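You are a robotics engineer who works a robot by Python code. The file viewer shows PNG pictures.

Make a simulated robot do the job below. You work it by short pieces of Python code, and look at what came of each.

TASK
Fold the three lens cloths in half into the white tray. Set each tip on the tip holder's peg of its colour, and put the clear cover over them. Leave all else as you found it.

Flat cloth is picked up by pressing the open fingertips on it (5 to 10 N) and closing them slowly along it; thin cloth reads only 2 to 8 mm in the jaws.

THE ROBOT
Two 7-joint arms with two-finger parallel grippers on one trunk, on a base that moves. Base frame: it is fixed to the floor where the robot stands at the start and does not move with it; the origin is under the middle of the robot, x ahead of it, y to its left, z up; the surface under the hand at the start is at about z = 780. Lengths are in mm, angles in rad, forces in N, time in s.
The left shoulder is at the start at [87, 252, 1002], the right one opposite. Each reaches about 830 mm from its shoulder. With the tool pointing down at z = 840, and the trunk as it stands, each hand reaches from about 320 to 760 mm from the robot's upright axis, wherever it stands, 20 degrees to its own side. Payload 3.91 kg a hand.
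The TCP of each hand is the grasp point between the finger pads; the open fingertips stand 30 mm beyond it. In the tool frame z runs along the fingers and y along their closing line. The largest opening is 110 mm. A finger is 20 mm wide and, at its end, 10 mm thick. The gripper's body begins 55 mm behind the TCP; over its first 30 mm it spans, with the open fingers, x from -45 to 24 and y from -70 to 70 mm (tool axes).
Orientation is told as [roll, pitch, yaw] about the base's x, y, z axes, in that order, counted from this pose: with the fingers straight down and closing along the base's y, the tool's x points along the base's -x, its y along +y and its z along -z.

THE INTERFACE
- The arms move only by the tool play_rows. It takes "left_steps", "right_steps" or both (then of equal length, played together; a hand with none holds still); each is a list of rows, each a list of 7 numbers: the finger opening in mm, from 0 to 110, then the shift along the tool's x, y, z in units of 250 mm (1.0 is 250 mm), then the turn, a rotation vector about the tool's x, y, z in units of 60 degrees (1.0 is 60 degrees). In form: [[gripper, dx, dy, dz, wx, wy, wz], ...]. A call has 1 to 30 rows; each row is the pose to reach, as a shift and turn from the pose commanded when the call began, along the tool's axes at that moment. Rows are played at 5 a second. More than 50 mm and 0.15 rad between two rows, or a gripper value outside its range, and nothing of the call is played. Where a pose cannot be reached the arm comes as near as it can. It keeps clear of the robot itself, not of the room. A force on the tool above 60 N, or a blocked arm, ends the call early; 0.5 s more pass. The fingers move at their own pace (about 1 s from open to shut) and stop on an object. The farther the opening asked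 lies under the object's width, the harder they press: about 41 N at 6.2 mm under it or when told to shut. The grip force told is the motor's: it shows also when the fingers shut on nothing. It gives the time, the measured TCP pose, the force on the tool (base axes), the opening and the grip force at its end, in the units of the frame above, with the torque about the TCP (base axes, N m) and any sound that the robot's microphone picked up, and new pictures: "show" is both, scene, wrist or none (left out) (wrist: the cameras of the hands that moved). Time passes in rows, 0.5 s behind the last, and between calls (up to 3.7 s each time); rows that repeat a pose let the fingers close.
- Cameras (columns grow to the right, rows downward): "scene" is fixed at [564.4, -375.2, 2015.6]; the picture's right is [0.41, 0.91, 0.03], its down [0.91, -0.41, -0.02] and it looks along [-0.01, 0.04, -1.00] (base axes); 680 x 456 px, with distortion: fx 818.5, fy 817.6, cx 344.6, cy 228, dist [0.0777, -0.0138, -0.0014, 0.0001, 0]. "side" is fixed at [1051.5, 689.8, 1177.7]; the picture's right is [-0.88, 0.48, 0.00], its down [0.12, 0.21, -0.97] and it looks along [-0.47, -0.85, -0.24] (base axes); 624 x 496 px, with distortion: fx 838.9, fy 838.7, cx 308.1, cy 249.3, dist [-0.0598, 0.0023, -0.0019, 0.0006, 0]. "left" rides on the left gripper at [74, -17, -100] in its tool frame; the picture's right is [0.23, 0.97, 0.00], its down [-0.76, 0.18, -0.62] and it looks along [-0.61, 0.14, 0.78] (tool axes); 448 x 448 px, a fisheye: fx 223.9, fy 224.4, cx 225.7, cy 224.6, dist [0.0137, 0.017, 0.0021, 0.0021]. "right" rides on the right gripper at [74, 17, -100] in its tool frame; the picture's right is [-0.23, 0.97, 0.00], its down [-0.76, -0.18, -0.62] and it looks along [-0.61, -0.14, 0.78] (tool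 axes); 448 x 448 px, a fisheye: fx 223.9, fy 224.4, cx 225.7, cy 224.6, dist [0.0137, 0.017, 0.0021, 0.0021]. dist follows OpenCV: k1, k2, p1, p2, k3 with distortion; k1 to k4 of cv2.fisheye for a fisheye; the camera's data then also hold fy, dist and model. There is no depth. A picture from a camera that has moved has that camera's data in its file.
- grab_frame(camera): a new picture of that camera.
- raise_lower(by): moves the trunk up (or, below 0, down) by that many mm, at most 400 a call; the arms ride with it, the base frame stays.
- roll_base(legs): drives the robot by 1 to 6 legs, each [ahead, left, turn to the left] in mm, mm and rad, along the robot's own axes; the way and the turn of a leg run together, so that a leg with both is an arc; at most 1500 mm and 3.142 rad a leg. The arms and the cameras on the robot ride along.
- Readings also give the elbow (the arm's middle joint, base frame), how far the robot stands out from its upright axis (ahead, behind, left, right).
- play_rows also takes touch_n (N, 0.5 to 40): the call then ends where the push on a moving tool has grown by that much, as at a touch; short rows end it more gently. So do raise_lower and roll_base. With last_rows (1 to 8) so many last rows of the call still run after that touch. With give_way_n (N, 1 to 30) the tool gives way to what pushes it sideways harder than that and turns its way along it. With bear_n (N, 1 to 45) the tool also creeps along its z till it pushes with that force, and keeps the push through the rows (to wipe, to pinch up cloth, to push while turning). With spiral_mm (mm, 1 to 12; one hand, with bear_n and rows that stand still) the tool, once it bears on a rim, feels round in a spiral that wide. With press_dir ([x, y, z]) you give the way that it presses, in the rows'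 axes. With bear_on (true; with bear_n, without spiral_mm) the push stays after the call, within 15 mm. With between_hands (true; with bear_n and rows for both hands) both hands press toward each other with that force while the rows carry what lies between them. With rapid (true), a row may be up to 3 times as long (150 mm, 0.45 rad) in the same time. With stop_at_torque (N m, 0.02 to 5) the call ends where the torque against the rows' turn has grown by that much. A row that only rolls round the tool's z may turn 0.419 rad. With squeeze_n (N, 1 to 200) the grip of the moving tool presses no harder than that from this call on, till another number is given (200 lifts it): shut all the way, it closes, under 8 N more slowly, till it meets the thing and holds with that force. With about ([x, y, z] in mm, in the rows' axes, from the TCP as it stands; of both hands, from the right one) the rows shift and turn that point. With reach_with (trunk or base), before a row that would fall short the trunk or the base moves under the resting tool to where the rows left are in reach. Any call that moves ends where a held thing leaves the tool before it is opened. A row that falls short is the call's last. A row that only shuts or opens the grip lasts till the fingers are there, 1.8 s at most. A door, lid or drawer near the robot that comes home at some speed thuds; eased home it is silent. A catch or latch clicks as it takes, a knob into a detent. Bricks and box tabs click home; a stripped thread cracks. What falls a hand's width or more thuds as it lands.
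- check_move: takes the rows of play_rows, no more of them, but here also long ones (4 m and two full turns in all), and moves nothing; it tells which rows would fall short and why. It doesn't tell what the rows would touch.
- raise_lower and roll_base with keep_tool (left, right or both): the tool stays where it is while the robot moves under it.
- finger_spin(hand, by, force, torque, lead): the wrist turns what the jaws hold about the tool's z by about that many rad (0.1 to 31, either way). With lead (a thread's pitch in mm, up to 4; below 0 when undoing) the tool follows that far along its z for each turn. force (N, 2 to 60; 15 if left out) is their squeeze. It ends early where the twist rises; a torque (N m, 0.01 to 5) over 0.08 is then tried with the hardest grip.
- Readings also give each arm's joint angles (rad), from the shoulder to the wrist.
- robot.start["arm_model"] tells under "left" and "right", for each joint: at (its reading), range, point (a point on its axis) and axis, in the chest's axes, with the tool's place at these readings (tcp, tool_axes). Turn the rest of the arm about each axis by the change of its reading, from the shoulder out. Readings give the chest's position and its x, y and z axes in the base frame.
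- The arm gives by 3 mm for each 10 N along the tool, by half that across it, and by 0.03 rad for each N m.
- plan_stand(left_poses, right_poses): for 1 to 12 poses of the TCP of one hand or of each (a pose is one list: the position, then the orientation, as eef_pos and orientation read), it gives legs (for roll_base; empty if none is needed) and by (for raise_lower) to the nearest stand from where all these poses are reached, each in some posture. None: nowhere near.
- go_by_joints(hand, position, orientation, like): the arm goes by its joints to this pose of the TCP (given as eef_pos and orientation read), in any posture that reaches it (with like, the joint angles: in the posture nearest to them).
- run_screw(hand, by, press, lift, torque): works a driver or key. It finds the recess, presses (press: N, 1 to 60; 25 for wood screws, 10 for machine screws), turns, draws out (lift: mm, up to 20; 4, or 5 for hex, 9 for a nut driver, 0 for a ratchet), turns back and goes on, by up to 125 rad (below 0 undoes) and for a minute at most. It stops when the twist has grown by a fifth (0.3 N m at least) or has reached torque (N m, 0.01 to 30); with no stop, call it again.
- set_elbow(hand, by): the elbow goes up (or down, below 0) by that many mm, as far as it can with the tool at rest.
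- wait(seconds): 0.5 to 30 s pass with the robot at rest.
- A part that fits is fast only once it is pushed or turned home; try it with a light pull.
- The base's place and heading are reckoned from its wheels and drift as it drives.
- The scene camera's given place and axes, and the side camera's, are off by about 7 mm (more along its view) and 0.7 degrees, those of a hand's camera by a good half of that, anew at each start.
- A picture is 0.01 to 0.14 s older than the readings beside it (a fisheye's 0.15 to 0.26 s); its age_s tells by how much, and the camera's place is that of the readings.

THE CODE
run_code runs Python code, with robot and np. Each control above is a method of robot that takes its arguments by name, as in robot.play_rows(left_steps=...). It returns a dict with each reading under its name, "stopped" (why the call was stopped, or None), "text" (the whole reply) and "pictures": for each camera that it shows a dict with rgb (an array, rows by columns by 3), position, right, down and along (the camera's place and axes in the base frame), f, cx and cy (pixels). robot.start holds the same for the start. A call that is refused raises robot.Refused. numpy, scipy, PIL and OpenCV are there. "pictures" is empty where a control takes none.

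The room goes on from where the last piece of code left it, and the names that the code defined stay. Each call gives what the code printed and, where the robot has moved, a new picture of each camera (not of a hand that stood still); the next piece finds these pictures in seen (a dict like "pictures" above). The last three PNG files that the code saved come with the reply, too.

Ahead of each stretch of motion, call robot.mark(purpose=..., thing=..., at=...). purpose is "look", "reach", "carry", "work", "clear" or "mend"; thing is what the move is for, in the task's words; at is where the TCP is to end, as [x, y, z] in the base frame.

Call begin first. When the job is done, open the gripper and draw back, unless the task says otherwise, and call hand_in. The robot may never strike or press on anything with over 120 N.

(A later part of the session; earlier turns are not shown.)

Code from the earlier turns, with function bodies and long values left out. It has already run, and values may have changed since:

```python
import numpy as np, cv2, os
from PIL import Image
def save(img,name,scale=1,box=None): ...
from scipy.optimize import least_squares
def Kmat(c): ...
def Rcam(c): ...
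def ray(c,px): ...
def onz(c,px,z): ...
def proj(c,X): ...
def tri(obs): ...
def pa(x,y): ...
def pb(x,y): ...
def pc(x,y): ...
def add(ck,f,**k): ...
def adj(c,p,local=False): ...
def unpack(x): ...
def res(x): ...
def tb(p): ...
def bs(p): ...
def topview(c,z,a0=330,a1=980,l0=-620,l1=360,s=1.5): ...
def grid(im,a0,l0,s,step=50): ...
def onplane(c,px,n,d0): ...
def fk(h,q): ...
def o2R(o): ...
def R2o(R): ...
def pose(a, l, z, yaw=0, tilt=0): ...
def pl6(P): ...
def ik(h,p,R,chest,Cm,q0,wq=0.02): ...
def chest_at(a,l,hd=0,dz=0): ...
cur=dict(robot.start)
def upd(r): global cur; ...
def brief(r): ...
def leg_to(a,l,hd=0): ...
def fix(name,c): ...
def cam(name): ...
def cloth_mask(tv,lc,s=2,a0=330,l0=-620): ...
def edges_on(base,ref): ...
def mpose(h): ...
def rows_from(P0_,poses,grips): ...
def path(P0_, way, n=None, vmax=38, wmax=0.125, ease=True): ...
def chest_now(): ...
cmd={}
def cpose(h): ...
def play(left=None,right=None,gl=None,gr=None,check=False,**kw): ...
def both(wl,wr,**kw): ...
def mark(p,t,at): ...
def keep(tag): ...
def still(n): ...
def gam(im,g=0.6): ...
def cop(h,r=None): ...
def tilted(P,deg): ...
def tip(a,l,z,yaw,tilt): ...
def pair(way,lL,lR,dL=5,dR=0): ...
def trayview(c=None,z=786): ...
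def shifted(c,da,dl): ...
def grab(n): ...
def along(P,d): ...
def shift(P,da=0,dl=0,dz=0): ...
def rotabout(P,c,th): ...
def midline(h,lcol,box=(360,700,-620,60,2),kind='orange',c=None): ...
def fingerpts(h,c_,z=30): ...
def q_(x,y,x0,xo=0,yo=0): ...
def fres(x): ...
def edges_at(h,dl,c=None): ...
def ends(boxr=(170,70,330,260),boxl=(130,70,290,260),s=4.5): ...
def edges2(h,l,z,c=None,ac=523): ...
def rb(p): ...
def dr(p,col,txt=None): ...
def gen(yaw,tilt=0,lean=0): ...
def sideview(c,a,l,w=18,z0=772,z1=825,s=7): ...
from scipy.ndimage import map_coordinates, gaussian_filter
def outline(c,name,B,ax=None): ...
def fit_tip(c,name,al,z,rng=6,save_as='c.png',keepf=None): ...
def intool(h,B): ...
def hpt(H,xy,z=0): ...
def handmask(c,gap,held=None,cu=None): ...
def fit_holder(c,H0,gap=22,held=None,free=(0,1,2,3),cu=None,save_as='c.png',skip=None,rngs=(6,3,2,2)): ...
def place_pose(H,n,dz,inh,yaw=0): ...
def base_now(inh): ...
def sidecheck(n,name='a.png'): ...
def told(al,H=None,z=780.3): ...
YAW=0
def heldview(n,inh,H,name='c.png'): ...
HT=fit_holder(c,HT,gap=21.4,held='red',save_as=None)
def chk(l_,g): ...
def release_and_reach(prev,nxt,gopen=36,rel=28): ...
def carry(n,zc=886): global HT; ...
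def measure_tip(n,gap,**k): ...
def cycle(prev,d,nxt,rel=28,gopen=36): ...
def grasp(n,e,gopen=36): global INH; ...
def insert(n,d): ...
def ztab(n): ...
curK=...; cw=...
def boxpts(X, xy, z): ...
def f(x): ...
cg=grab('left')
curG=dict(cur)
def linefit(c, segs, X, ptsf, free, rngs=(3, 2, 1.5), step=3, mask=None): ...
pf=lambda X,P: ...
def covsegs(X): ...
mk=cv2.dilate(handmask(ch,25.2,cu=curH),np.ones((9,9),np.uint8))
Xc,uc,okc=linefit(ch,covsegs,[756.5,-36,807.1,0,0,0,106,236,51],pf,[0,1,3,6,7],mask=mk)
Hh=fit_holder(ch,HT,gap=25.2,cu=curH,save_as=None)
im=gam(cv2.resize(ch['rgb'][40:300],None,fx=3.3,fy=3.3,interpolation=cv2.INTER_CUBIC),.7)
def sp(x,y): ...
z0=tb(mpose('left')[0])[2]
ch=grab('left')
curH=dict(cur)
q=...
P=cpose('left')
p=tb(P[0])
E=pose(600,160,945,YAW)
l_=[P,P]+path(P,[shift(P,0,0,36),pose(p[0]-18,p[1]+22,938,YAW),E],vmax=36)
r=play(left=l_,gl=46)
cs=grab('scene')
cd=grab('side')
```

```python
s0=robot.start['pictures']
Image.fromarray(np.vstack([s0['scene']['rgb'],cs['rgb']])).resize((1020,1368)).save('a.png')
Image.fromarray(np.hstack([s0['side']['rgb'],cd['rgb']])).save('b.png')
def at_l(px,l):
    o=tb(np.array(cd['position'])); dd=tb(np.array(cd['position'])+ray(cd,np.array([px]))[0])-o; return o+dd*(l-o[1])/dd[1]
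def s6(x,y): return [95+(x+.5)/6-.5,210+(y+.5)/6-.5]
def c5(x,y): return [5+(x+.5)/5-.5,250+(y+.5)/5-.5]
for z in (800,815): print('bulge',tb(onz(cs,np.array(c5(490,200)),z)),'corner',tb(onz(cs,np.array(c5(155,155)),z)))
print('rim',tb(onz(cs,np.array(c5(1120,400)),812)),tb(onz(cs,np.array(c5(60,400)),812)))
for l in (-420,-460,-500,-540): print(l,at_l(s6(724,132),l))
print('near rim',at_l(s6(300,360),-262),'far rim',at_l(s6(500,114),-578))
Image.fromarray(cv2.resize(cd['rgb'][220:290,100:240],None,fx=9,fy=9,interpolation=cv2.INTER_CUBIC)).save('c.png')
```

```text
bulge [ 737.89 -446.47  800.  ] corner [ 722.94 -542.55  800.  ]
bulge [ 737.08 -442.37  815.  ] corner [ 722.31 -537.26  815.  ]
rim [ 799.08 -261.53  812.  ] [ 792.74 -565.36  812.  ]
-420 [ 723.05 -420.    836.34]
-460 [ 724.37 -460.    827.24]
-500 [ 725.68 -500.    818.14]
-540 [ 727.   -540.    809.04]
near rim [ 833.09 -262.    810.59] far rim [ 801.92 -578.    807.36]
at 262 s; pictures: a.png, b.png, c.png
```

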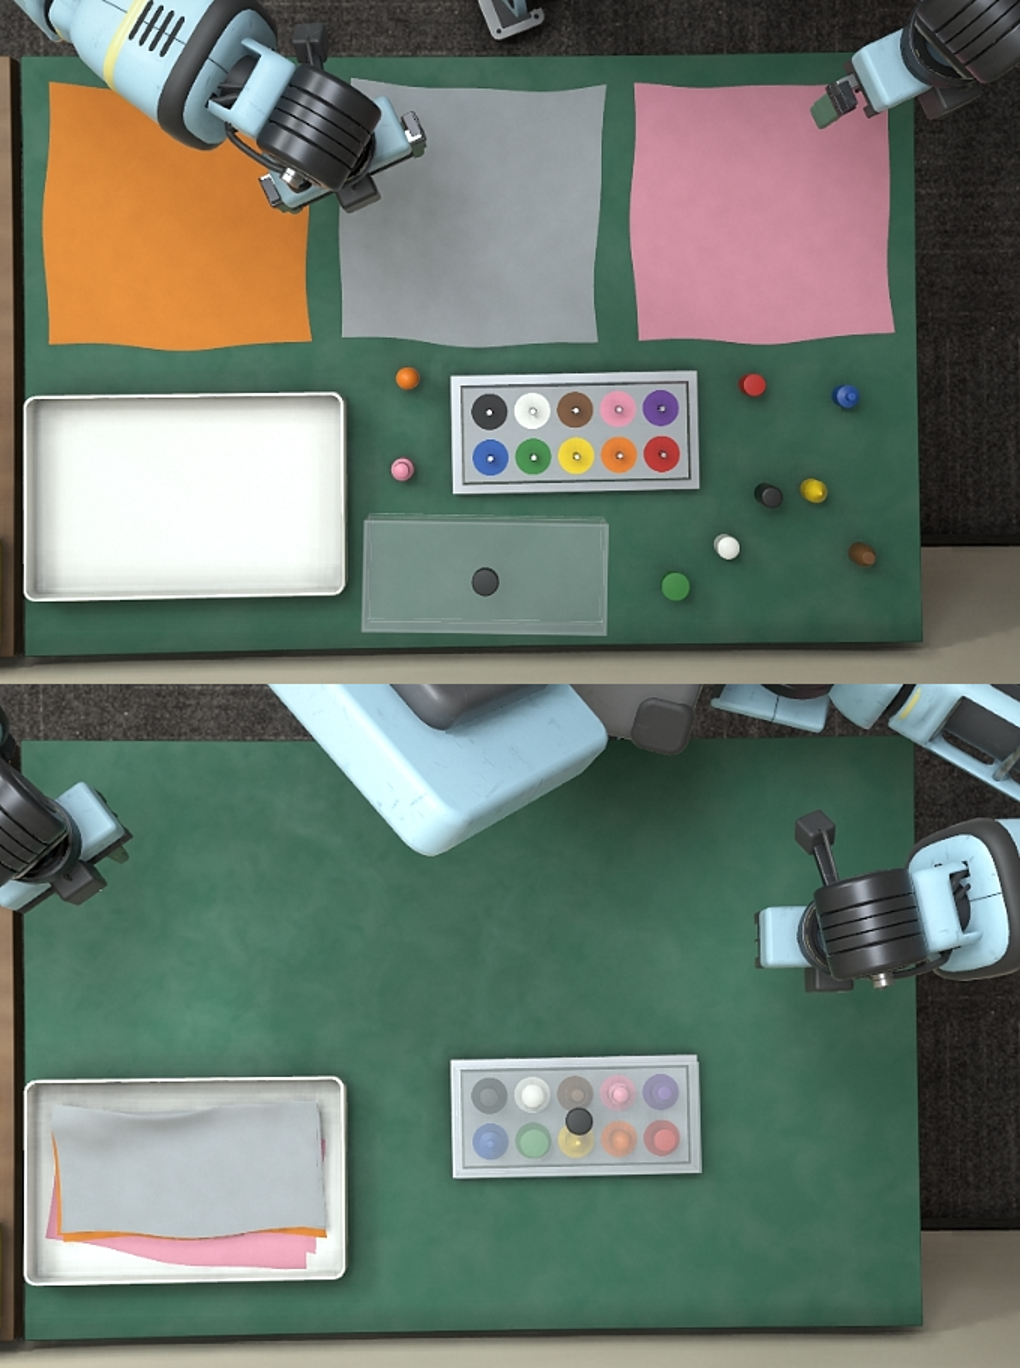

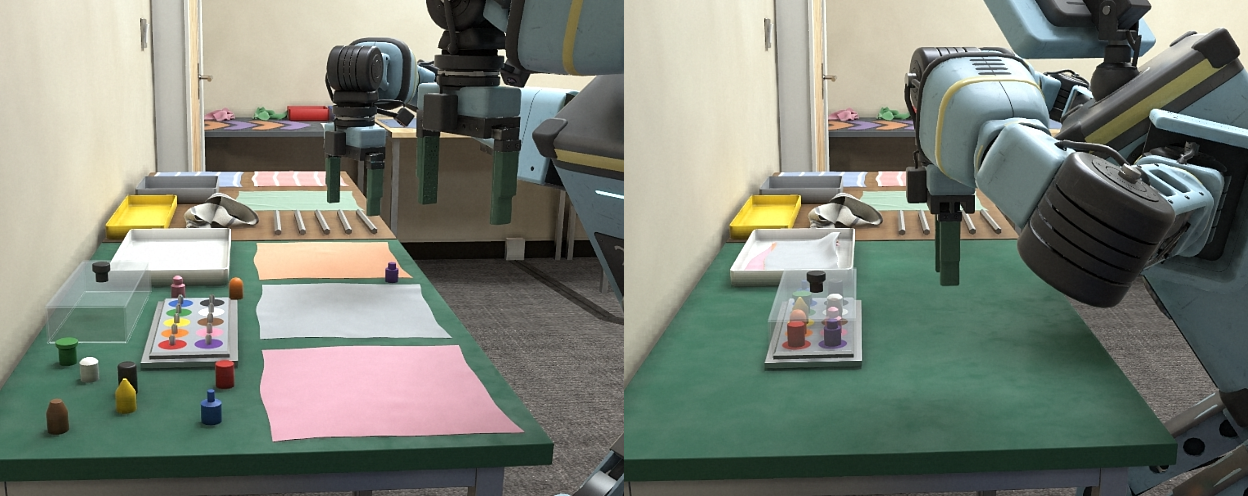

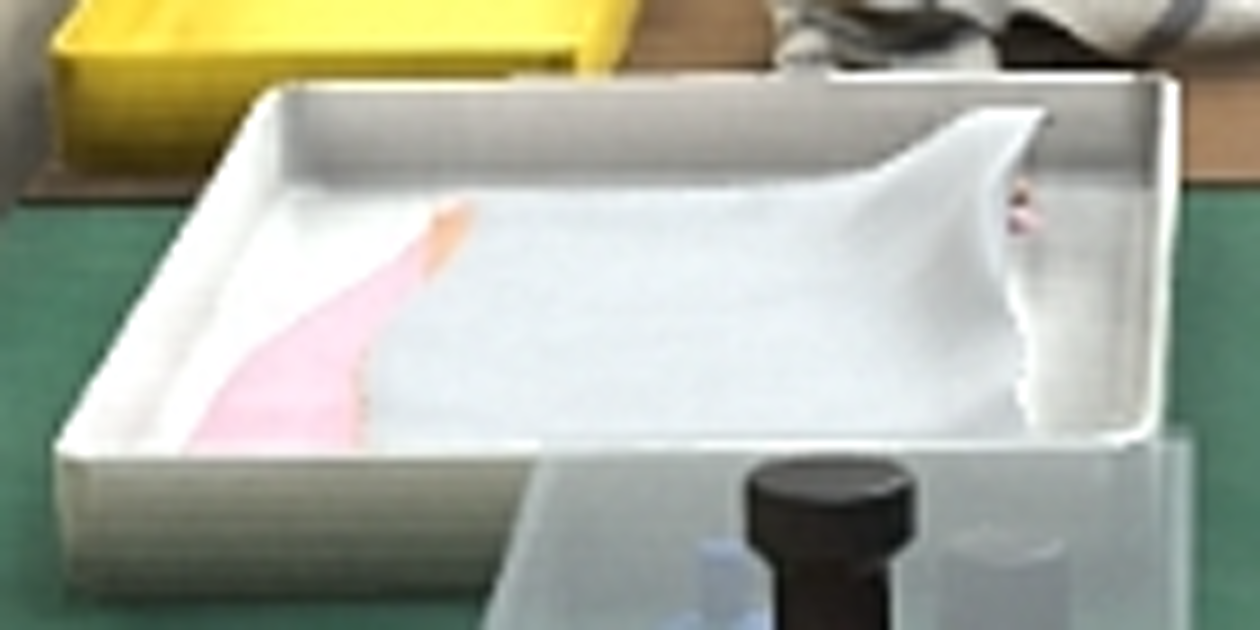

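Request:
hand_in()

```text
Handed in.
```

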